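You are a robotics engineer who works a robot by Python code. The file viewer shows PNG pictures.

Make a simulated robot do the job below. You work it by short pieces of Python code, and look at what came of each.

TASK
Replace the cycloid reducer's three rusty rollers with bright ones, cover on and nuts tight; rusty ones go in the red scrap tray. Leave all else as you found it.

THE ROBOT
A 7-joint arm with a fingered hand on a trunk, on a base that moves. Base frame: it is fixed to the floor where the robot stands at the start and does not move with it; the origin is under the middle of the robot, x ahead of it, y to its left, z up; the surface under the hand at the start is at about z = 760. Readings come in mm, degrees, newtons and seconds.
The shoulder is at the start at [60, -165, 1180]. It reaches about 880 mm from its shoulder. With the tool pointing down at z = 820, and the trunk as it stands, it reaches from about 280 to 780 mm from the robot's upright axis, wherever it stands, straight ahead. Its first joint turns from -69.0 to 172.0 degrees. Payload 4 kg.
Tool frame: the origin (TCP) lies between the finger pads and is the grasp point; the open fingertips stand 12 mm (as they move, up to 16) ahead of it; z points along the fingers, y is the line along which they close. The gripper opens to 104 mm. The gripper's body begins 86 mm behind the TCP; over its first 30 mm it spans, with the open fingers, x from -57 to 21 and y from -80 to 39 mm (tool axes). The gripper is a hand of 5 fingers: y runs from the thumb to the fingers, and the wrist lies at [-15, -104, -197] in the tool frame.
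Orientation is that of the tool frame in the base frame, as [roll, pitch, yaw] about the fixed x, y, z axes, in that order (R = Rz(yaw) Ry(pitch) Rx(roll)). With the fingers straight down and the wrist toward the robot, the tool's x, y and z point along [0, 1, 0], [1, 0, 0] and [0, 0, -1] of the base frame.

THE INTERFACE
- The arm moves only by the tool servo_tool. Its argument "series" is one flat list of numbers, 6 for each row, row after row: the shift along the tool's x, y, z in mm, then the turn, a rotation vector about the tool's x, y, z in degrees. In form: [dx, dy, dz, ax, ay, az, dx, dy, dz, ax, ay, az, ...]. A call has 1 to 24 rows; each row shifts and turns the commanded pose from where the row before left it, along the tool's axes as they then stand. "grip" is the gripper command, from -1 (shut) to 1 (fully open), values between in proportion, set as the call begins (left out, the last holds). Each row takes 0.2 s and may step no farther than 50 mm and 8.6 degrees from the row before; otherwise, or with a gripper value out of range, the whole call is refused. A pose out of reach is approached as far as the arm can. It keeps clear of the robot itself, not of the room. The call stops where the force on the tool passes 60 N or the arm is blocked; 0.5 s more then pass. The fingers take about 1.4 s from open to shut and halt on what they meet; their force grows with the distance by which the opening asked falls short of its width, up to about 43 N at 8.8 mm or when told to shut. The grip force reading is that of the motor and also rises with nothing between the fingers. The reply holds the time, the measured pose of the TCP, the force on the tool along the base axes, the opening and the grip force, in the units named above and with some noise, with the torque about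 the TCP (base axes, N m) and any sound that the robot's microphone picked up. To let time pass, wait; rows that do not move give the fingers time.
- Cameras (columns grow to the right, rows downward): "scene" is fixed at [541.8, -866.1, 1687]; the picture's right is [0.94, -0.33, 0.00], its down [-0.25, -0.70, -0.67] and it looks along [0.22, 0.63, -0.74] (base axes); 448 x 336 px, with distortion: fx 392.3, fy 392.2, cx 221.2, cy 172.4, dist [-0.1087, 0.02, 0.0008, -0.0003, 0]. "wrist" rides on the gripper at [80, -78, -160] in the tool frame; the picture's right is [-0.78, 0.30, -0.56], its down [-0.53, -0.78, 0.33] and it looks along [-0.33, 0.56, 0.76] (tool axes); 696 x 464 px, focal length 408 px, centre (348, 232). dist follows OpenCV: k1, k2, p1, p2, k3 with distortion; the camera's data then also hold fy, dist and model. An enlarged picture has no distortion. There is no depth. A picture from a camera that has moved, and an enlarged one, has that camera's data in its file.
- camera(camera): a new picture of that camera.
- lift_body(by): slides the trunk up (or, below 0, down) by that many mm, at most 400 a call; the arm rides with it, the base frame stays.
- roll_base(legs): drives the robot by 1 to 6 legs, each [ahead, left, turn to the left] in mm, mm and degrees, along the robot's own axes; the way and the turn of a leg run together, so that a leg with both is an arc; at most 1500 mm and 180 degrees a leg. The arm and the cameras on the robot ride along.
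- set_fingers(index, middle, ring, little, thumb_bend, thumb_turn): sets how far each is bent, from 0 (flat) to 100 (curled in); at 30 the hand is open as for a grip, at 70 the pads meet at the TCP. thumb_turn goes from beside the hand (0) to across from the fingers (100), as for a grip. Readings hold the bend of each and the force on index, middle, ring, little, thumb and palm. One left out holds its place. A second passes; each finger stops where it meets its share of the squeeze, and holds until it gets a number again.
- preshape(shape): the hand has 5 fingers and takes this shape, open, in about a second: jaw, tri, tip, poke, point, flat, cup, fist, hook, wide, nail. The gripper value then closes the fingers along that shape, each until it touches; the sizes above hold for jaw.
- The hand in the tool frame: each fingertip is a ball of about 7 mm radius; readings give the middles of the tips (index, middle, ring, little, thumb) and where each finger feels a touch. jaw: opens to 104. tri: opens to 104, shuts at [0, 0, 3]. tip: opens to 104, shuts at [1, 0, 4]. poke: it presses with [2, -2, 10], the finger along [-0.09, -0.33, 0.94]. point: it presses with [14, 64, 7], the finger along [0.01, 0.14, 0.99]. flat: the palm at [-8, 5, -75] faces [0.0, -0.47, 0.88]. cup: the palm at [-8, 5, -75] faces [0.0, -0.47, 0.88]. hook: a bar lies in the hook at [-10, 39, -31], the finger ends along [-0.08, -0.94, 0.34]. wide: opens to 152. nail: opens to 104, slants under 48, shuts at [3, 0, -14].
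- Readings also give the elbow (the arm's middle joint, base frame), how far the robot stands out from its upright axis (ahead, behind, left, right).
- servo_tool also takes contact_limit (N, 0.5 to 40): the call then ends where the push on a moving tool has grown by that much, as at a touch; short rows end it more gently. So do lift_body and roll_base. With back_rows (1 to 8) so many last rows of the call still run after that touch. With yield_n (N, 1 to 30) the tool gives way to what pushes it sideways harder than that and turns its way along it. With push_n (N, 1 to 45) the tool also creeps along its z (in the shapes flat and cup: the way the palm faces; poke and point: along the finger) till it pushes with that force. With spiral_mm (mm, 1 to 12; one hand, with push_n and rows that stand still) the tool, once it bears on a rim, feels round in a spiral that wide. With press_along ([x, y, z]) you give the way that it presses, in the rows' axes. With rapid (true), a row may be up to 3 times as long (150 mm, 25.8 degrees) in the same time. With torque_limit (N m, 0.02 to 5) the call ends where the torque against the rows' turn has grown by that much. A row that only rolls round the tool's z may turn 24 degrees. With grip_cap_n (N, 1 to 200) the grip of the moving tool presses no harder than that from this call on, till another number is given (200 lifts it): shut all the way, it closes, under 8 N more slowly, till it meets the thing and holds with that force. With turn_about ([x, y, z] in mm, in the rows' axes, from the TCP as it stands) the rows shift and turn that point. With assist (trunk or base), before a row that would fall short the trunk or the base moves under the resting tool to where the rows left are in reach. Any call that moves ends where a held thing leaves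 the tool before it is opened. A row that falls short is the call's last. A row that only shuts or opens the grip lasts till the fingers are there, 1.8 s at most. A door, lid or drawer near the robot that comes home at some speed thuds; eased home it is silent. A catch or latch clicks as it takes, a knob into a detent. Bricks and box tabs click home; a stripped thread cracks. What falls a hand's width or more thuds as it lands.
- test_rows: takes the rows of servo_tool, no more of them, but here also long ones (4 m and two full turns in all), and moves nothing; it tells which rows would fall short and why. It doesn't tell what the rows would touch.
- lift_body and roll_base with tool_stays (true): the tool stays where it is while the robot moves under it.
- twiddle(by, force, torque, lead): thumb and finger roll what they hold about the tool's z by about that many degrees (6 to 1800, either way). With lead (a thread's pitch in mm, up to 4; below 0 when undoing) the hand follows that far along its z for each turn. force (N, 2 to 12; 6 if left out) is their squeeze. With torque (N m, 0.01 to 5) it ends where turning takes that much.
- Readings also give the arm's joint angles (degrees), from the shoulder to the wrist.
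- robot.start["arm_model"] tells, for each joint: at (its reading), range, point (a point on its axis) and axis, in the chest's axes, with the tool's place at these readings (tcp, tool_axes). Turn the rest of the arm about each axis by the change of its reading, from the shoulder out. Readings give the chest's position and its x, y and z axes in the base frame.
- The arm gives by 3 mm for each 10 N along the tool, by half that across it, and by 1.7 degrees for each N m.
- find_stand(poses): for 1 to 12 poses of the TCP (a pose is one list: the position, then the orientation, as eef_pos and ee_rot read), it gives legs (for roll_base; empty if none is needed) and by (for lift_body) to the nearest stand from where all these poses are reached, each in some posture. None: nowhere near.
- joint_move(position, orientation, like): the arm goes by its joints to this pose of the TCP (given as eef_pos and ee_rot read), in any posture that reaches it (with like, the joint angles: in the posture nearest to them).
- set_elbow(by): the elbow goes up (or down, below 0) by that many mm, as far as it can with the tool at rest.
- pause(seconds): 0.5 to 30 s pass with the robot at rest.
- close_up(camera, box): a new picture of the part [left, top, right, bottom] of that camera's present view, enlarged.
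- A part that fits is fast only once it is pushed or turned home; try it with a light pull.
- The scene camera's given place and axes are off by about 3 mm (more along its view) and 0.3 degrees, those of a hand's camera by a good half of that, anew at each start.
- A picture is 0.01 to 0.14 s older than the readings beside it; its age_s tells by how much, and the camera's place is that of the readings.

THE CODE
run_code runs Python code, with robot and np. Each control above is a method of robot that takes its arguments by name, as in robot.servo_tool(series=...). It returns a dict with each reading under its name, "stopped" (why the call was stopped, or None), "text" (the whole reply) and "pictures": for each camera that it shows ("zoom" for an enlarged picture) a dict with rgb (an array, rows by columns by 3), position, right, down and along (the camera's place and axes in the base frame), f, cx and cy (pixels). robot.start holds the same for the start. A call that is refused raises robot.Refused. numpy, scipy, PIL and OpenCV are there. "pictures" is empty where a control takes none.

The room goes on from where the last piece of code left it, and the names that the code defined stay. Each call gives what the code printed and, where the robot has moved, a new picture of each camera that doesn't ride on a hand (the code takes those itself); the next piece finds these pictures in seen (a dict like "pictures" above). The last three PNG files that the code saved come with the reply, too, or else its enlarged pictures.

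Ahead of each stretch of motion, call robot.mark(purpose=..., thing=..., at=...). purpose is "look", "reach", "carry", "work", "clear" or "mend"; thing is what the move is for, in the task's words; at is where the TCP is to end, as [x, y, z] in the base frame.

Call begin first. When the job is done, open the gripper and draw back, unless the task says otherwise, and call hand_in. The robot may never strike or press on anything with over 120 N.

Request:
begin()

```text
The code runs in /workdir/runs/start0.
time: 0.0
eef_pos: [436.3, 111.9, 1104.6]
ee_rot: [-179.9, -0.1, 89.9]
contact_force: [-1.0, -0.3, 1.0]
ft_torque: [0.0, 0.01, -0.02]
finger_gap: 103.8
grasp_force: 0.0
shape: jaw
bend: [30.0, 30.0, 30.0, 30.0, 30.0, 97.0]
finger forces: [0.1, 0.0, 0.0, 0.1, 0.0, 0.1]
fingertips: [[6.0, 57.9, 3.7], [-11.4, 58.6, 4.1], [-27.7, 59.2, 0.0], [-43.3, 56.7, -18.6], [0.5, -58.5, 1.8]]
joint angles: [108.6, 12.5, -84.6, 113.3, -106.2, 98.1, -81.2]
elbow: [376.3, -220.0, 1292.2]
trunk travel left (down, up): [-675.0, 235.0]
robot x, y, heading: [-1.5, -1.2, -0.2]
stands out: [514.0, 240.0, 240.0, 281.0]
chest position: [2.9, -1.3, 1179.9]
chest axes: [[1.0, 0.0, -0.0026], [0.0, 1.0, 0.001], [0.0026, -0.001, 1.0]]
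at 0 s; pictures: scene
```

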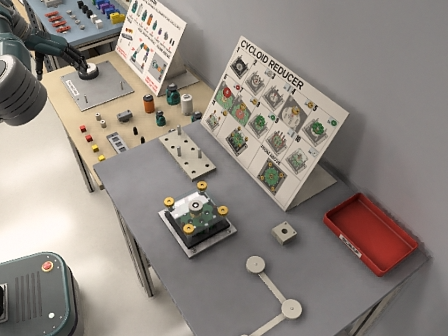

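```python
from PIL import Image
import cv2
print(robot.start.keys())
print(robot.start['arm_model'])
def save(p,name):
    Image.fromarray(p['rgb']).save(name)
r=robot.close_up(camera='scene',box=[195,30,355,215]); save(r['pictures']['zoom'],'board.png')
print({k:v for k,v in r['pictures']['zoom'].items() if k!='rgb'}, r['pictures']['zoom']['rgb'].shape)
r=robot.close_up(camera='scene',box=[150,170,250,265]); save(r['pictures']['zoom'],'red.png')
r=robot.camera(camera='wrist'); save(r['pictures']['wrist'],'w.png')
print({k:v for k,v in r['pictures']['wrist'].items() if k!='rgb'})
```

```text
dict_keys(['stopped', 'text', 'time', 'eef_pos', 'ee_rot', 'contact_force', 'ft_torque', 'finger_gap', 'grasp_force', 'shape', 'bend', 'finger forces', 'fingertips', 'joint angles', 'elbow', 'trunk travel left (down, up)', 'robot x, y, heading', 'stands out', 'chest position', 'chest axes', 'pictures', 'arm_model'])
{'at': [108.61, 12.53, -84.61, 113.31, -106.16, 98.14, -81.21], 'range': [[-66.0, 170.0], [-23.0, 147.0], [-147.0, 147.0], [2.0, 144.0], [-164.0, 164.0], [-115.0, 115.0], [-172.0, 172.0]], 'point': [[57.0, -93.8, 0.2], [57.0, -163.8, 0.2], [151.2, -185.9, 32.3], [374.7, -218.0, 110.2], [372.0, -114.1, 119.3], [327.2, 98.8, 123.7], [360.5, 98.7, 79.9]], 'axis': [[0.0, -1.0, 0.001], [0.3215, -0.001, -0.9469], [0.9244, -0.2166, 0.3141], [-0.3394, -0.0908, 0.9362], [-0.2058, 0.9784, 0.0203], [-0.7871, -0.1531, -0.5975], [0.6047, -0.001, -0.7964]], 'slides': [False, False, False, False, False, False, False], 'tcp': [432.4, 113.6, -73.2], 'tool_axes': [[0.0004, 1.0, -0.0009], [1.0, -0.0004, 0.0037], [0.0037, -0.0009, -1.0]]}
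{'position': array([ 541.8, -866.1, 1687. ]), 'right': array([ 0.943 , -0.3329,  0.    ]), 'down': array([-0.2464, -0.6979, -0.6725]), 'along': array([ 0.2239,  0.6341, -0.7401]), 'f': 687.8, 'cx': 126.5, 'cy': 257.0, 'age_s': 0.093} (333, 448, 3)
{'position': array([ 361.3,  190.4, 1264.6]), 'right': array([ 0.2963, -0.7777,  0.5544]), 'down': array([-0.7782, -0.5331, -0.3319]), 'along': array([ 0.5537, -0.3331, -0.7632]), 'f': 408.1, 'cx': 348.0, 'cy': 232.0, 'age_s': 0.044}
at 0 s; pictures: board.png, red.png, w.png
```

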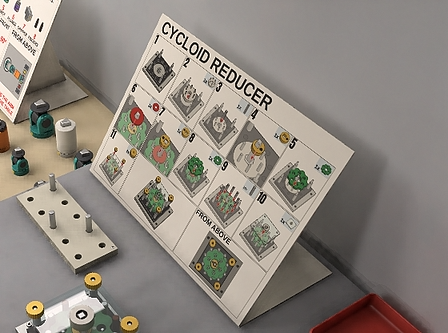

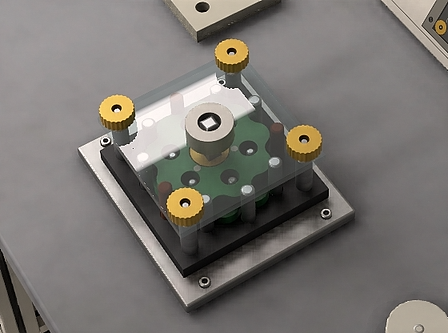

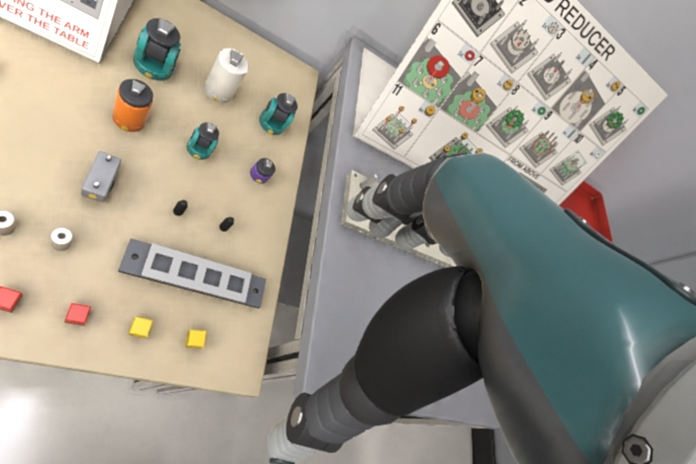

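```python
def zoom(cam,box,name,scale=2):
    r=robot.close_up(camera=cam,box=box); p=r['pictures']['zoom']
    im=Image.fromarray(p['rgb'])
    if scale!=1: im=im.resize((int(im.width*scale),int(im.height*scale)),Image.LANCZOS)
    im.save(name); return p
p=zoom('wrist',[370,0,670,200],'a.png',1.5)
p=zoom('scene',[200,80,290,170],'b.png')
p=zoom('scene',[240,110,330,200],'c.png')
```

```text
at 0 s; pictures: a.png, b.png, c.png
```

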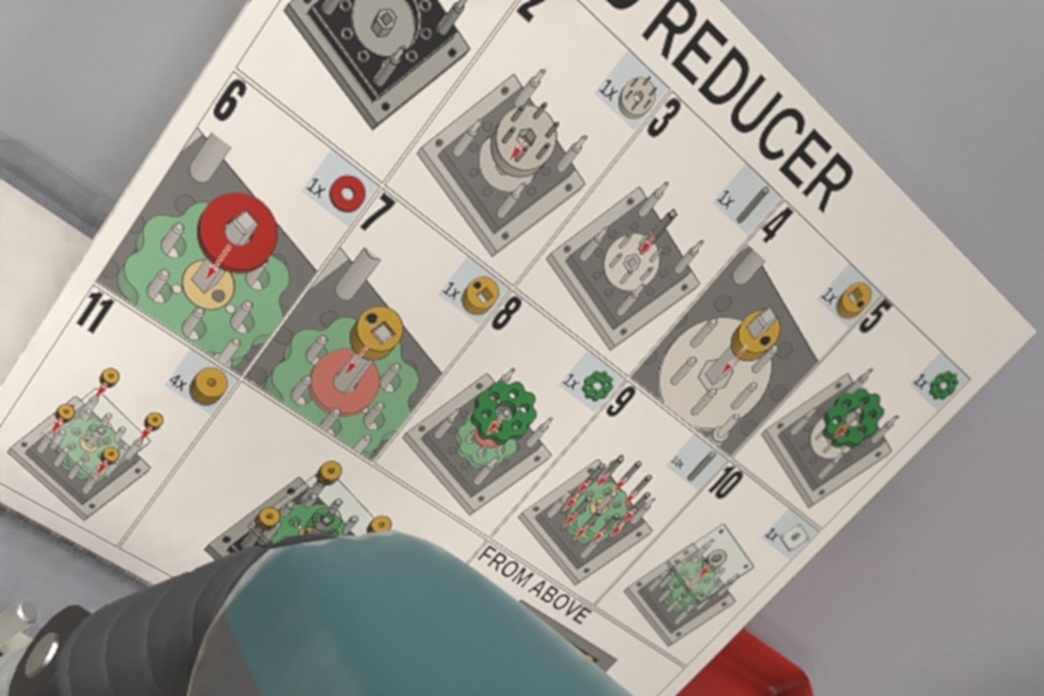

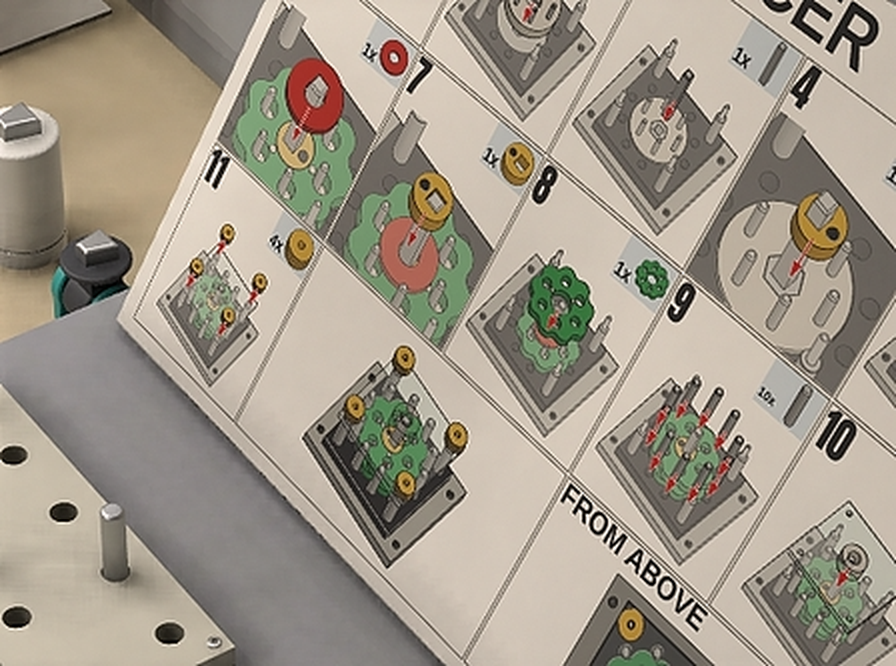

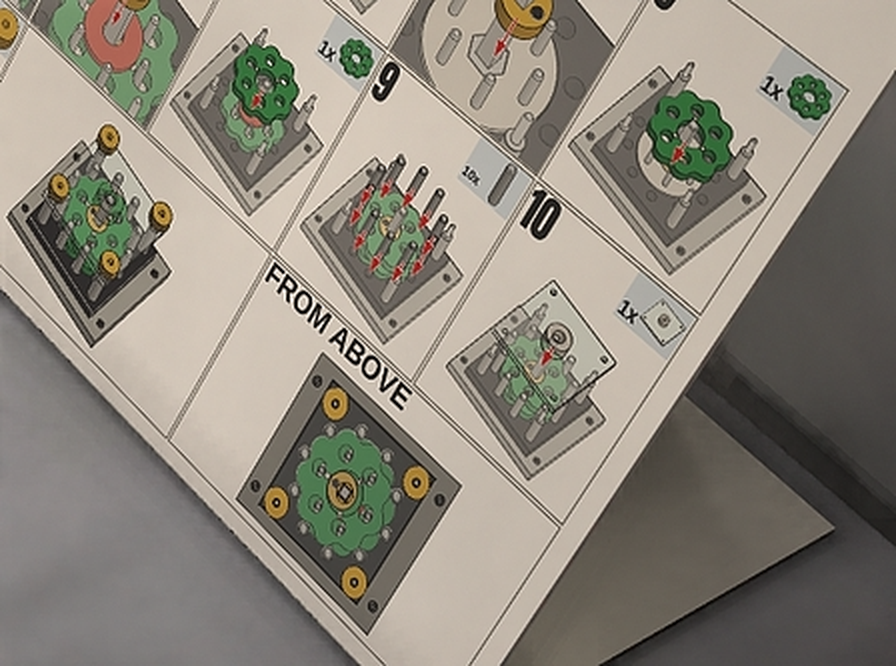

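```python
pz_red=zoom('scene',[158,180,238,240+0],'a.png')
pz_peg=zoom('scene',[150,120,230,180],'b.png')
pz_oth=zoom('scene',[225,190,425,336],'c.png')
```

```text
at 0 s; pictures: a.png, b.png, c.png
```

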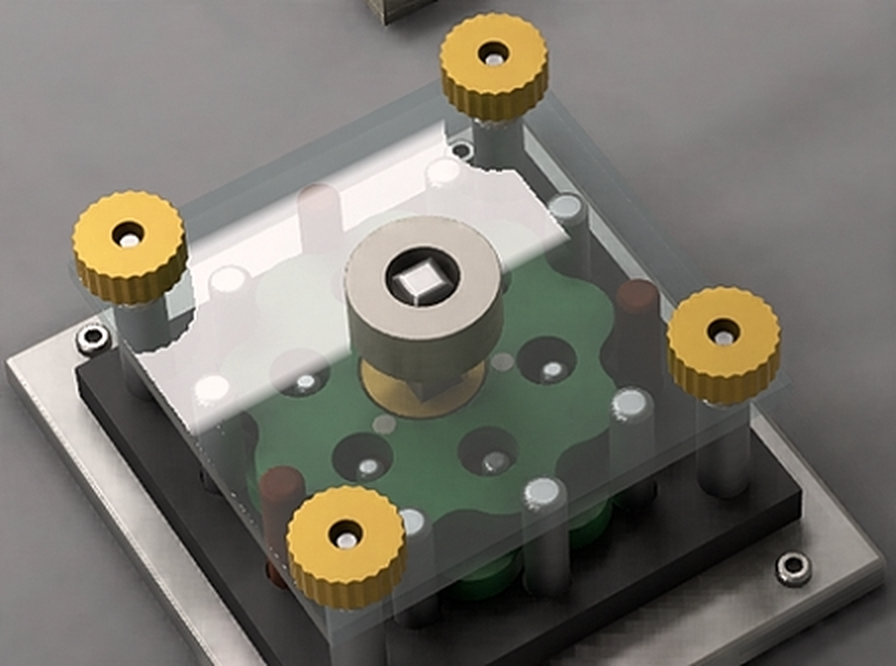

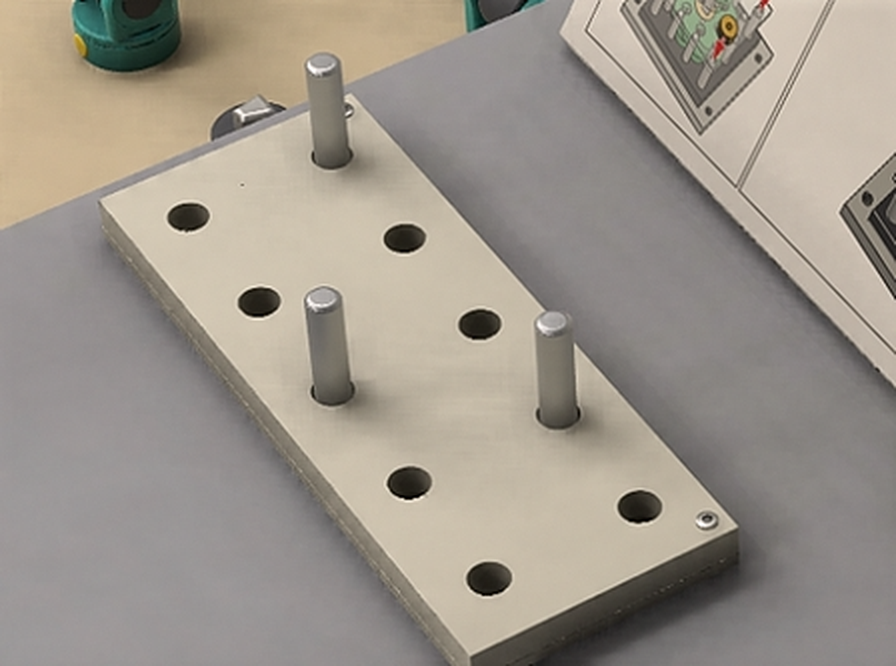

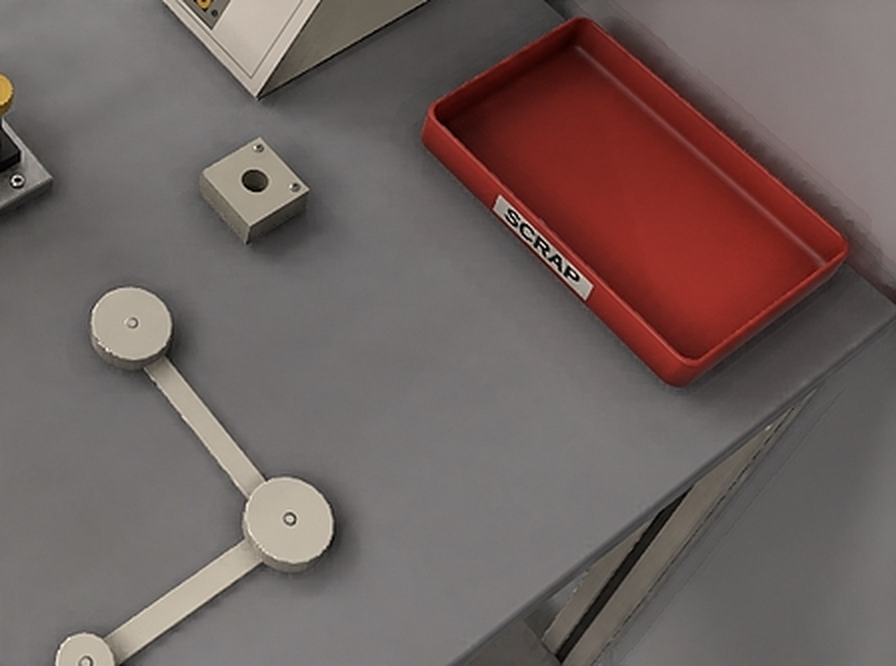

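```python
from scipy.spatial.transform import Rotation as Rot
np.set_printoptions(precision=1,suppress=True,linewidth=160)
def ray(p,u,v,s=1):
    u=(u+0.5)/s-0.5; v=(v+0.5)/s-0.5
    d=np.array(p['along'])+np.array(p['right'])*(u-p['cx'])/p['f']+np.array(p['down'])*(v-p['cy'])/p['f']
    return np.array(p['position'],float), d/np.linalg.norm(d)
def atz(p,u,v,z,s=1):
    o,d=ray(p,u,v,s); return o+d*(z-o[2])/d[2]
def proj(p,X,s=1):
    d=np.array(X,float)-p['position']
    M=np.array([p['right'],p['down'],p['along']]).T
    c=np.linalg.solve(M,d)
    return np.array([(p['cx']+p['f']*c[0]/c[2]+0.5)*s-0.5,(p['cy']+p['f']*c[1]/c[2]+0.5)*s-0.5])
def tri(rays):
    A=np.zeros((3,3));b=np.zeros(3)
    for o,d in rays:
        P=np.eye(3)-np.outer(d,d);A+=P;b+=P@o
    X=np.linalg.solve(A,b)
    return X,[np.linalg.norm(np.cross(X-o,d)) for o,d in rays]
print({k:v for k,v in pz_red.items() if k!='rgb'})
for z in (820,840):
  print(z)
  for n,uv in dict(n1=(129,235),n2=(494,54),n3=(724,331),n4=(346,533),c=(422,281)).items():
    print(n,atz(pz_red,*uv,z,2))
print('peg')
for uv in [(331,157),(332,392),(558,415),(188,216),(489,578),(640,507)]:
    print(atz(pz_peg,*uv,778,2))
print('oth')
for uv in [(132,323),(290,519),(85,662),(255,180),(575,20),(845,245),(680,368),(430,115)]:
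    print(atz(pz_oth,*uv,780,2))
pz_all=zoom('scene',[0,0,448,336],'a.png',2.5)
p=zoom('scene',[190,250,310,336],'b.png')
```

```text
{'position': array([ 541.8, -866.1, 1687. ]), 'right': array([ 0.9, -0.3,  0. ]), 'down': array([-0.2, -0.7, -0.7]), 'along': array([ 0.2,  0.6, -0.7]), 'f': 2163.3, 'cx': 352.7, 'cy': -42.1, 'age_s': 0.093}
820
n1 [ 629.7 -177.6  820. ]
n2 [ 735.2 -150.9  820. ]
n3 [ 761.9 -256.4  820. ]
n4 [ 656.2 -282.9  820. ]
c [ 695.5 -216.4  820. ]
840
n1 [ 627.6 -193.5  840. ]
n2 [ 730.7 -167.4  840. ]
n3 [ 756.8 -270.4  840. ]
n4 [ 653.6 -296.4  840. ]
c [ 692.  -231.4  840. ]
peg
[740.2 129.5 778. ]
[713.2  29.7 778. ]
[773.3  -1.6 778. ]
[691.6 118.1 778. ]
[735.5 -57.  778. ]
[784.5 -45.  778. ]
oth
[ 793.6 -421.5  780. ]
[ 829.2 -562.6  780. ]
[ 693.3 -596.   780. ]
[ 908.4 -353.1  780. ]
[1177.3 -306.9  780. ]
[1235.6 -519.9  780. ]
[1088.1 -556.9  780. ]
[1040.8 -345.2  780. ]
at 0 s; pictures: a.png, b.png
```

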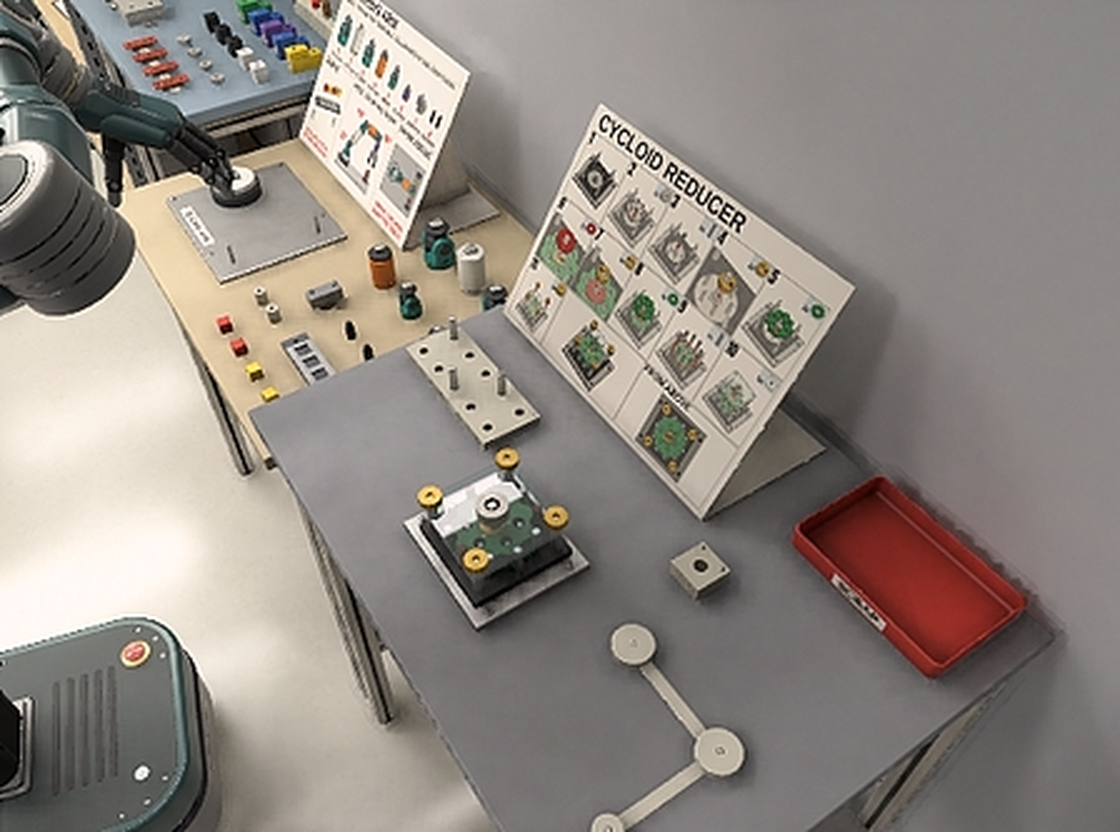

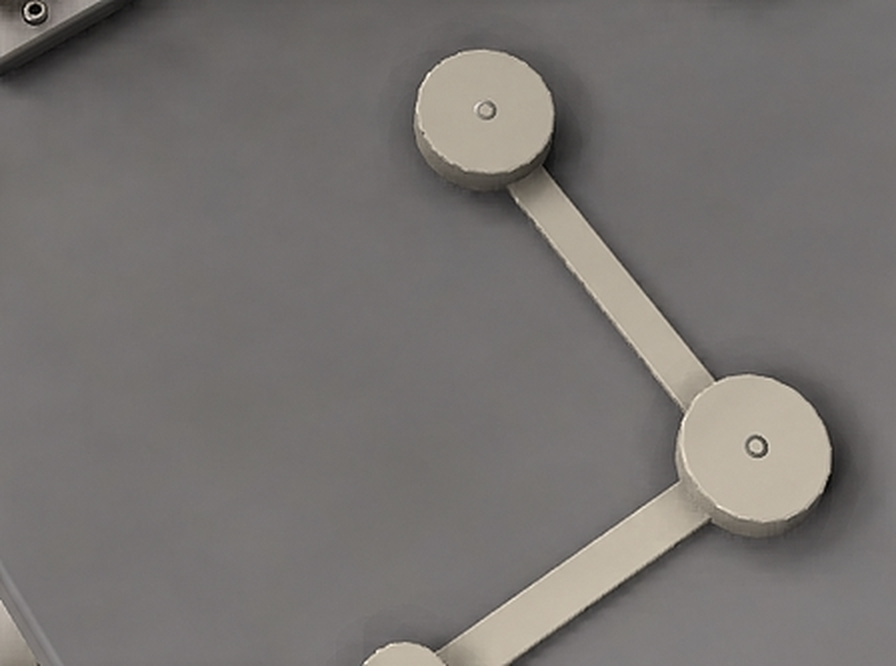

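```python
pw0=zoom('wrist',[280,90,480,240],'a.png',1.5)
ps0=zoom('scene',[150,105,230,165],'b.png')
pw1=robot.camera(camera='wrist')['pictures']['wrist']
for uv in [(248,410),(500,832),(1062,640),(505,305)]:
    print(atz(pz_all,*uv,760,2.5))
```

```text
[433.4 102.9 760. ]
[ 596.4 -556.7  760. ]
[1257.9 -568.   760. ]
[838.8 198.8 760. ]
at 0 s; pictures: a.png, b.png
```

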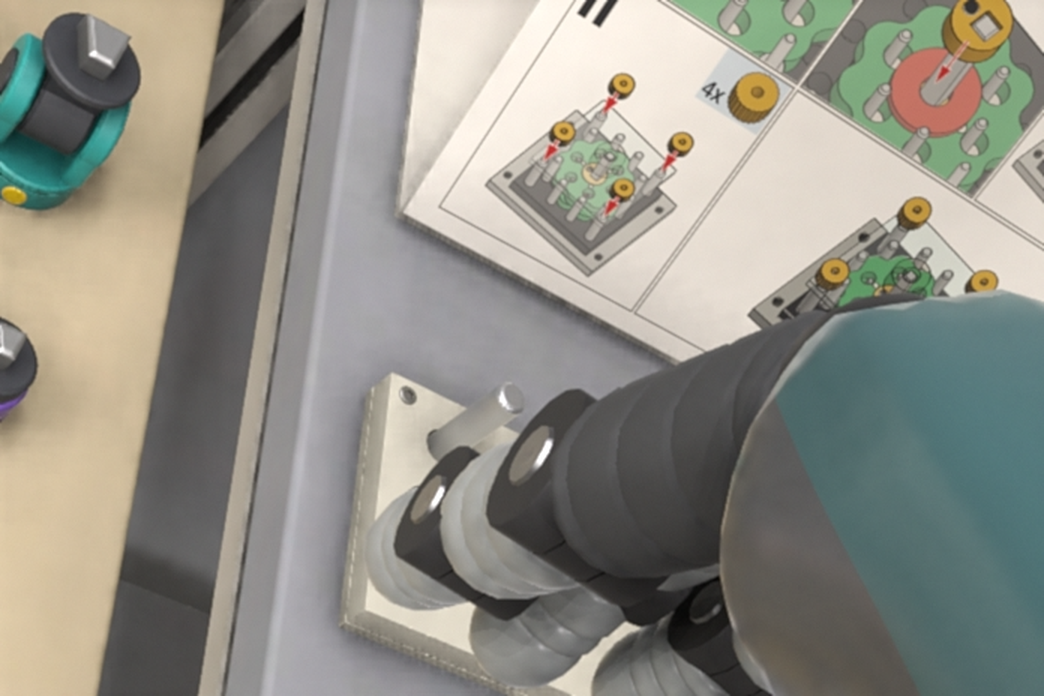

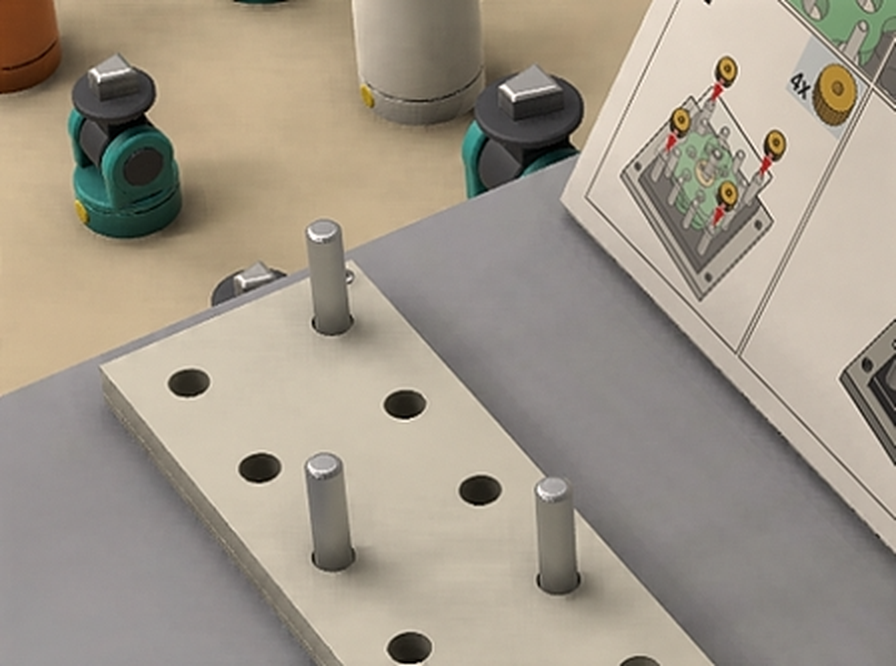

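```python
for n,a,b in [('rolltop',(511,398),(323,231)),('corner',(392,373),(353,261)),('corner2',(363,610),(101,366)),('board',(403,213),(562,201)),('boardline',(441,206),(586,196))]:
    print(n,tri([ray(pw0,*a,1.5),ray(ps0,*b,2)]))
```

```text
rolltop (array([719.8,  24.2, 908.4]), [np.float64(0.3878344391901154), np.float64(0.387834439190008)])
corner (array([732. ,  47.2, 874.9]), [np.float64(0.3866214652631269), np.float64(0.3866214652635747)])
corner2 (array([654.9,  28.4, 874.9]), [np.float64(0.6136878318041631), np.float64(0.6136878318039662)])
board (array([797.8,  61.2, 866.6]), [np.float64(0.040301877882175784), np.float64(0.04030187788211592)])
boardline (array([802.9,  53.2, 873.7]), [np.float64(0.13183462194568624), np.float64(0.1318346219457576)])
at 0 s; pictures: none, as the robot has not moved
```

```python
for uv in [(248,410),(500,832),(1062,640),(505,305)]:
    print('table',atz(pz_all,*uv,861,2.5))
for z in (920,930,940):
  print(z)
  for n,uv in dict(n1=(129,235),n2=(494,54),n3=(724,331),n4=(346,533),c=(422,281)).items():
    print(n,atz(pz_red,*uv,z,2))
print('base plate corners', atz(pz_red,6,362,871,2),atz(pz_red,886,562,871,2))
print('screws', atz(pz_red,93,337,874,2),atz(pz_red,793,567,874,2),atz(pz_red,461,151,874,2))
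print('peg')
for uv in [(331,157),(332,392),(558,415),(188,216),(489,578),(640,507)]:
    print(atz(pz_peg,*uv,875,2))
for uv in [(323,65),(323,299),(553,322)]:
    print('top',atz(pz_peg,*uv,908.4,2))
print('oth')
for uv in [(132,323),(290,519),(85,662),(255,180),(575,20),(845,245),(680,368),(430,115)]:
    print(atz(pz_oth,*uv,885,2))
print('board',atz(pz_all,705,517,862,2.5),atz(pz_all,825,452,862,2.5))
pz_red2=zoom('scene',[155,175,245,265],'a.png',3)
```

```text
table [445.2  -2.7 861. ]
table [ 590.4 -590.4  861. ]
table [1179.9 -600.5  861. ]
table [806.5  82.8 861. ]
920
n1 [ 619.5 -257.   920. ]
n2 [ 712.9 -233.4  920. ]
n3 [ 736.5 -326.7  920. ]
n4 [ 643.  -350.2  920. ]
c [ 677.8 -291.3  920. ]
930
n1 [ 618.5 -264.9  930. ]
n2 [ 710.7 -241.6  930. ]
n3 [ 734.  -333.7  930. ]
n4 [ 641.7 -356.9  930. ]
c [ 676.  -298.8  930. ]
940
n1 [ 617.5 -272.9  940. ]
n2 [ 708.4 -249.9  940. ]
n3 [ 731.4 -340.8  940. ]
n4 [ 640.4 -363.6  940. ]
c [ 674.2 -306.3  940. ]
base plate corners [ 588.1 -245.   871. ] [ 761.6 -365.   871. ]
screws [ 608.8 -247.   874. ] [ 740.7 -361.2  874. ] [ 706.3 -222.2  874. ]
peg
[719.   23.3 875. ]
[694.9 -65.8 875. ]
[748.6 -93.8 875. ]
[675.6  13.1 875. ]
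[ 714.8 -143.3  875. ]
[ 758.6 -132.6  875. ]
top [719.5  23.4 908.4]
top [695.4 -65.3 908.4]
top [748.9 -93.2 908.4]
oth
[ 764.4 -473.   885. ]
[ 795.9 -597.7  885. ]
[ 675.8 -627.3  885. ]
[ 866.  -412.5  885. ]
[1103.8 -371.7  885. ]
[1155.3 -560.   885. ]
[1024.8 -592.7  885. ]
[ 983.  -405.5  885. ]
board [ 907.7 -341.9  862. ] [1084.5 -302.4  862. ]
at 0 s; pictures: a.png
```

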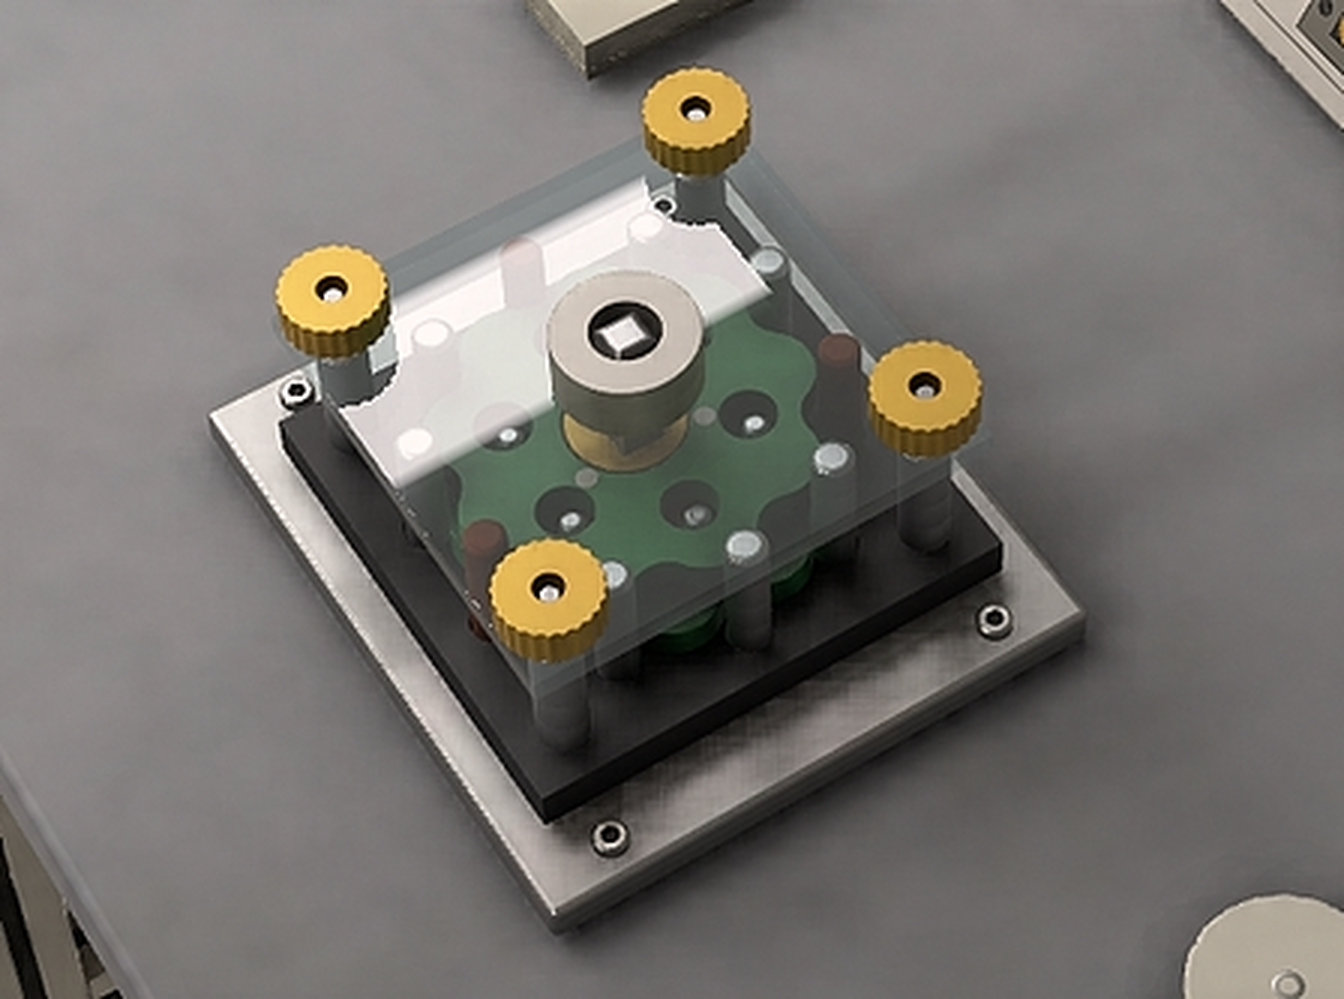

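```python
P=pz_red2
for z in (870,872,874):
    S=np.array([atz(P,*uv,z,3) for uv in [(296,391),(663,205),(994,620),(609,836)]]);print(z,S.mean(0),np.linalg.norm(S-np.roll(S,1,0),axis=1))
for z in (866,869):
    S=np.array([atz(P,*uv,z,3) for uv in [(209,414),(1084,611),(556,915)]]);print(z,S,(S[0]+S[1])/2)
print('blackbottom',atz(P,546,821,869,3),atz(P,1002,571,869,3))
for z in (876,878,880): print('blacktop',atz(P,546,797,z,3),atz(P,1002,545,z,3),atz(P,279,424,z,3))
N=[(332,289),(696,108),(925,385),(548,585)]
for z in (925,930,935):
    S=np.array([atz(P,*uv,z,3) for uv in N]);print(z,S.mean(0),np.linalg.norm(S-np.roll(S,1,0),axis=1))
for z in (935,940,945): print('knob',atz(P,626,330,z,3))
Rl=[(520,250),(645,227),(768,261),(838,349),(831,457),(745,545),(612,574),(485,535),(414,441),(431,333)]
for z in (905,910,915):
    S=np.array([atz(P,*uv,z,3) for uv in Rl]);print(z,S.mean(0),np.linalg.norm(S-S.mean(0),axis=1))
print('nut dia',np.linalg.norm(atz(P,490,585,930,3)-atz(P,607,585,930,3)),'knob dia',np.linalg.norm(atz(P,547,330,940,3)-atz(P,704,330,940,3)),'roll',np.linalg.norm(atz(P,817,349,912,3)-atz(P,860,349,912,3)))
print('roll dia', np.linalg.norm(atz(pz_peg,304,299,908,2)-atz(pz_peg,343,299,908,2)),'hole',np.linalg.norm(atz(pz_peg,467,578,875,2)-atz(pz_peg,512,578,875,2)))
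```

```text
870 [ 675.4 -301.   870. ] [143.6 101.4 144.2 100.9]
872 [ 675.1 -302.3  872. ] [143.2 101.1 143.8 100.7]
874 [ 674.8 -303.7  874. ] [142.9 100.9 143.5 100.4]
866 [[ 588.3 -240.4  866. ]
 [ 762.8 -360.6  866. ]
 [ 628.  -395.4  866. ]] [ 675.6 -300.5  866. ]
869 [[ 588.2 -242.7  869. ]
 [ 762.  -362.4  869. ]
 [ 627.7 -397.1  869. ]] [ 675.1 -302.6  869. ]
blackbottom [ 632.1 -374.3  869. ] [ 748.3 -346.1  869. ]
blacktop [ 633.  -372.7  876. ] [ 749.  -343.9  876. ] [ 602.4 -256.2  876. ]
blacktop [ 632.8 -374.   878. ] [ 748.5 -345.2  878. ] [ 602.3 -257.7  878. ]
blacktop [ 632.6 -375.2  880. ] [ 748.  -346.5  880. ] [ 602.1 -259.3  880. ]
925 [ 677.1 -295.2  925. ] [95.3 95.9 95.9 95.7]
930 [ 676.2 -298.9  930. ] [94.7 95.3 95.3 95. ]
935 [ 675.3 -302.7  935. ] [94.  94.6 94.7 94.4]
knob [ 675.9 -301.1  935. ]
knob [ 675.  -304.9  940. ]
knob [ 674.1 -308.6  945. ]
905 [ 676.6 -296.2  905. ] [49.5 48.3 48.9 48.6 48.9 49.1 48.6 48.6 49.2 49. ]
910 [ 675.7 -299.9  910. ] [49.2 48.  48.6 48.3 48.5 48.8 48.2 48.3 48.8 48.7]
915 [ 674.9 -303.5  915. ] [48.9 47.7 48.2 48.  48.2 48.5 47.9 48.  48.5 48.4]
nut dia 24.59252197944048 knob dia 34.19233498125475 roll 9.679744080910893
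roll dia 10.087460928999176 hole 11.42096396033132
at 0 s; pictures: none, as the robot has not moved
```

```python
from scipy.optimize import least_squares
AM=robot.start['arm_model']
q0=np.array(AM['at']); PT=np.array(AM['point']); AX=np.array(AM['axis']); RNG=np.array(AM['range'])
AX=AX/np.linalg.norm(AX,axis=1)[:,None]
def fk(q):
    R=np.eye(3);t=np.zeros(3);pts=[]
    for i in range(7):
        pts.append(R@PT[i]+t)
        Ri=Rot.from_rotvec(AX[i]*np.radians(q[i]-q0[i])).as_matrix()
        t=t+R@(PT[i]-Ri@PT[i]);R=R@Ri
    return R@np.array(AM['tcp'])+t, R@np.array(AM['tool_axes']).T, np.array(pts)
def Rdown(psi):  # psi: heading of tool y in base frame
    return Rot.from_euler('xyz',[180,0,90+psi],degrees=True).as_matrix()
def ik(pos,R,stand,qi=None):
    x,y,h,zc=stand
    Rb=Rot.from_euler('z',h,degrees=True).as_matrix()
    p=Rb.T@(np.array(pos)-np.array([x,y,zc]));Rt=Rb.T@R
    qi=q0 if qi is None else qi
    mid=RNG.mean(1);half=(RNG[:,1]-RNG[:,0])/2
    def f(q):
        a,b,_=fk(q)
        return np.r_[a-p,Rot.from_matrix(b@Rt.T).as_rotvec()*300,((q-mid)/half)**3*1.0]
    s=least_squares(f,np.clip(qi,RNG[:,0]+1,RNG[:,1]-1),bounds=(RNG[:,0],RNG[:,1]))
    e=np.linalg.norm(s.fun[:6]);m=np.minimum(s.x-RNG[:,0],RNG[:,1]-s.x)
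    el=Rb@fk(s.x)[2][3]+np.array([x,y,zc])
    return s.x,e,m.min(),el
TH=14.0
U=np.array([np.cos(np.radians(TH)),np.sin(np.radians(TH)),0]);V=np.array([-U[1],U[0],0])
def uv(u,v,z=0): return U*u+V*v+np.array([0,0,z])
C=np.array([675.2,-302,0]);print(C@U,C@V)
RL=np.array([atz(P,*a,913,3) for a in Rl]);print(RL, np.degrees(np.arctan2(RL[:,1]-C[1],RL[:,0]-C[0])))
NUT=np.array([atz(P,*a,934,3) for a in N]);print(NUT)
tests=[('n1',NUT[0],30),('n2',NUT[1],30),('n3',NUT[2],30),('n4',NUT[3],30),('r0',RL[0],104),('r0b',RL[0],65),('r3',RL[3],-4),('r7',RL[7],32),('p1',[719.5,23.4,905],50),('p3',[749,-93,905],30),('tray',uv(890,-680,900),0),('park',uv(500,-600,870),20)]
for su,sv,h,zc in [(130,-330,14,1180),(130,-330,14,1280),(130,-280,14,1230),(130,-330,0,1230)]:
    b=uv(su,sv);print('stand',su,sv,h,zc,b)
    for n,p_,psi in tests:
        q,e,m,el=ik(p_,Rdown(psi),(b[0],b[1],h,zc));print('  ',n,q,round(e,1),round(m),el)
```

```text
582.0832619104532 -456.3749732442466
[[ 663.6 -254.4  913. ]
 [ 692.6 -257.5  913. ]
 [ 716.2 -276.4  913. ]
 [ 723.2 -305.6  913. ]
 [ 712.1 -333.3  913. ]
 [ 687.1 -349.2  913. ]
 [ 657.7 -346.8  913. ]
 [ 634.7 -327.9  913. ]
 [ 626.7 -298.5  913. ]
 [ 638.1 -270.8  913. ]] [ 103.7   68.6   31.9   -4.3  -40.3  -75.9 -111.3 -147.4  175.9  139.9]
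[[ 618.  -267.8  934. ]
 [ 709.9 -244.4  934. ]
 [ 732.9 -336.4  934. ]
 [ 641.2 -359.1  934. ]]
stand 130 -330 14 1180 [ 206.  -288.7    0. ]
   n1 [  81.3   57.1  -92.7  140.8 -135.9   74.8 -106.2] 0.0 3 [ 560.6 -652.1 1149.8]
   n2 [  85.6   51.6  -94.4  122.6 -129.3   65.7 -115.9] 0.0 21 [ 581.8 -625.6 1162.1]
   n3 [  80.1   66.9  -88.   122.3 -123.5   58.8 -132.1] 0.0 22 [ 519.8 -693.6 1155.6]
   n4 [  66.    77.4  -76.2  140.3 -129.8   63.6 -125.9] 0.0 4 [ 464.8 -730.6 1147.3]
   r0 [ 120.9   36.9 -147.   124.4 -108.3   10.  -172. ] 85.2 0 [ 587.8 -563.9 1309.8]
   r0b [  87.    59.1 -100.3  123.4 -110.3   44.7 -160. ] 0.0 12 [ 554.4 -660.9 1167.6]
   r3 [  89.7   51.5 -103.4  123.8 -135.2   81.7  -82.3] 0.0 20 [ 582.5 -625.3 1175.3]
   r7 [  66.    70.9  -80.8  139.7 -135.9   65.1 -121.7] 0.0 4 [ 493.8 -710.2 1131.1]
   p1 [  89.5    7.8 -103.    82.6 -117.8   50.4 -127.8] 0.0 31 [ 636.7 -377.6 1173.9]
   p3 [  89.6   23.3 -102.9   97.8 -128.    61.2 -107.9] 0.0 36 [ 639.5 -469.5 1174.4]
   tray [  83.8   37.   -95.    43.  -103.4   46.5 -152.3] 0.0 20 [ 620.  -548.6 1148.8]
   park [  31.7   94.7  -61.2  138.3 -145.5   44.7 -116.7] 0.0 6 [ 385.9 -763.4 1194.6]
stand 130 -330 14 1280 [ 206.  -288.7    0. ]
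   n1 [  58.    55.4  -88.6  134.  -155.3   70.3 -108.4] 0.0 9 [ 538.8 -651.3 1170.2]
   n2 [  69.    49.6  -92.9  117.  -144.7   60.4 -114.3] 0.0 19 [ 573.8 -619.2 1195.7]
   n3 [  63.8   63.7  -86.6  116.7 -138.6   50.8 -128. ] 0.0 25 [ 519.8 -684.5 1207.6]
   n4 [  39.7   72.4  -68.4  133.6 -149.2   56.5 -123.7] 0.0 10 [ 458.5 -722.8 1192.7]
   r0 [ 105.7   35.6 -147.   114.2 -117.9    4.7 -172. ] 64.0 0 [ 615.  -550.3 1341.4]
   r0b [  79.2   54.8 -109.2  116.6 -126.    33.4 -153.2] 0.0 19 [ 565.8 -643.1 1234.9]
   r3 [  74.4   48.9 -103.7  117.  -149.5   76.6  -78.9] 0.0 14 [ 581.3 -614.9 1212.7]
   r7 [  40.5   66.   -72.4  131.6 -153.9   58.7 -122.2] 0.0 10 [ 477.1 -702.1 1166.4]
   p1 [  78.7    5.5 -105.9   75.5 -128.    44.3 -125.9] 0.0 28 [ 627.  -366.3 1209. ]
   p3 [  77.8   21.2 -104.6   91.1 -140.    55.9 -105.3] 0.0 24 [ 632.7 -459.2 1207.8]
   tray [  73.6   29.4  -93.    28.4 -100.    36.7 -159.1] 0.0 13 [ 621.7 -508.2 1193.7]
   park [ -23.    72.5  -14.1  127.7 -157.3   45.4 -127.7] 0.0 7 [ 356.2 -752.9 1174.6]
stand 130 -280 14 1230 [ 193.9 -240.2    0. ]
   n1 [  60.5   67.   -81.3  138.7 -143.9   67.  -116.6] 0.0 5 [ 491.7 -649.5 1159.3]
   n2 [  74.1   59.   -90.2  121.  -134.9   59.1 -122.6] 0.0 23 [ 536.2 -613.5 1178.2]
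   n3 [  70.7   72.3  -86.3  117.9 -125.8   49.4 -138.8] 0.0 26 [ 478.4 -665.6 1191.6]
   n4 [  44.2   84.2  -64.7  135.1 -134.5   50.7 -132.3] 0.0 9 [ 411.8 -701.4 1199. ]
   r0 [ 112.2   43.9 -147.   121.5 -119.3   11.2 -172. ] 95.1 0 [ 576.7 -548.4 1310.9]
   r0b [  82.5   65.1 -104.2  119.8 -109.5   36.9 -170.3] 0.0 2 [ 515.5 -638.2 1205.1]
   r3 [  75.3   59.4  -96.   121.5 -144.1   76.   -89. ] 0.0 20 [ 535.4 -615.  1180.8]
   r7 [  46.3   77.9  -70.2  134.8 -140.8   53.3 -128.9] 0.0 9 [ 436.  -687.2 1173.8]
   p1 [  84.6   14.8 -104.9   86.3 -124.1   46.5 -127.5] 0.0 38 [ 627.2 -371.  1194.8]
   p3 [  81.9   30.5 -101.6   99.2 -135.    57.6 -110.9] 0.0 29 [ 616.9 -464.2 1184.5]
   tray [  76.9   32.4  -88.4   25.1  -95.8   41.2 -170.2] 0.0 2 [ 610.5 -475.5 1164.4]
   park [  40.2   95.5  -78.7  128.6 -151.9   32.3 -117. ] 0.0 12 [ 365.7 -716.9 1243.3]
stand 130 -330 0 1230 [ 206.  -288.7    0. ]
   n1 [  78.2   39.   -98.7  130.5 -142.5   69.1 -108.4] 0.0 14 [ 533.3 -651.1 1171.5]
   n2 [  83.6   32.1 -100.4  111.8 -133.4   58.7 -116.4] 0.0 31 [ 559.2 -616.6 1194.3]
   n3 [  82.1   46.   -98.1  112.  -127.9   51.8 -130.8] 0.0 32 [ 510.6 -683.4 1194. ]
   n4 [  71.9   56.8  -90.6  130.6 -137.    59.9 -126. ] 0.0 13 [ 456.  -726.  1167.7]
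   r0 [ 112.4   14.7 -147.    99.8 -164.   -23.3 -115.4] 39.7 0 [ 575.7 -528.3 1341.8]
   r0b [  92.4   36.2 -114.9  112.3 -111.1   32.  -158.4] 0.0 14 [ 548.2 -638.5 1234.6]
   r3 [  86.7   31.4 -108.   112.6 -138.9   74.8  -81.7] 0.0 25 [ 562.1 -613.7 1207.6]
   r7 [  69.4   51.1  -92.2  129.2 -141.9   60.9 -123.1] 0.0 15 [ 477.2 -704.7 1150. ]
   p1 [  81.1  -10.9 -102.2   67.4 -118.3   46.4 -138.2] 0.0 12 [ 588.6 -369.1 1175.8]
   p3 [  83.8    4.5 -104.5   84.6 -129.9   55.  -112.9] 0.0 27 [ 601.  -459.8 1189.4]
   tray [  78.8    5.6  -95.8   10.5  -90.3   40.  -172. ] 11.4 0 [ 596.5 -465.9 1162.8]
   park [  44.8   70.7  -73.9  128.3 -146.6   51.3 -128.8] 0.0 16 [ 359.3 -767.  1142.1]
at 0 s; pictures: none, as the robot has not moved
```

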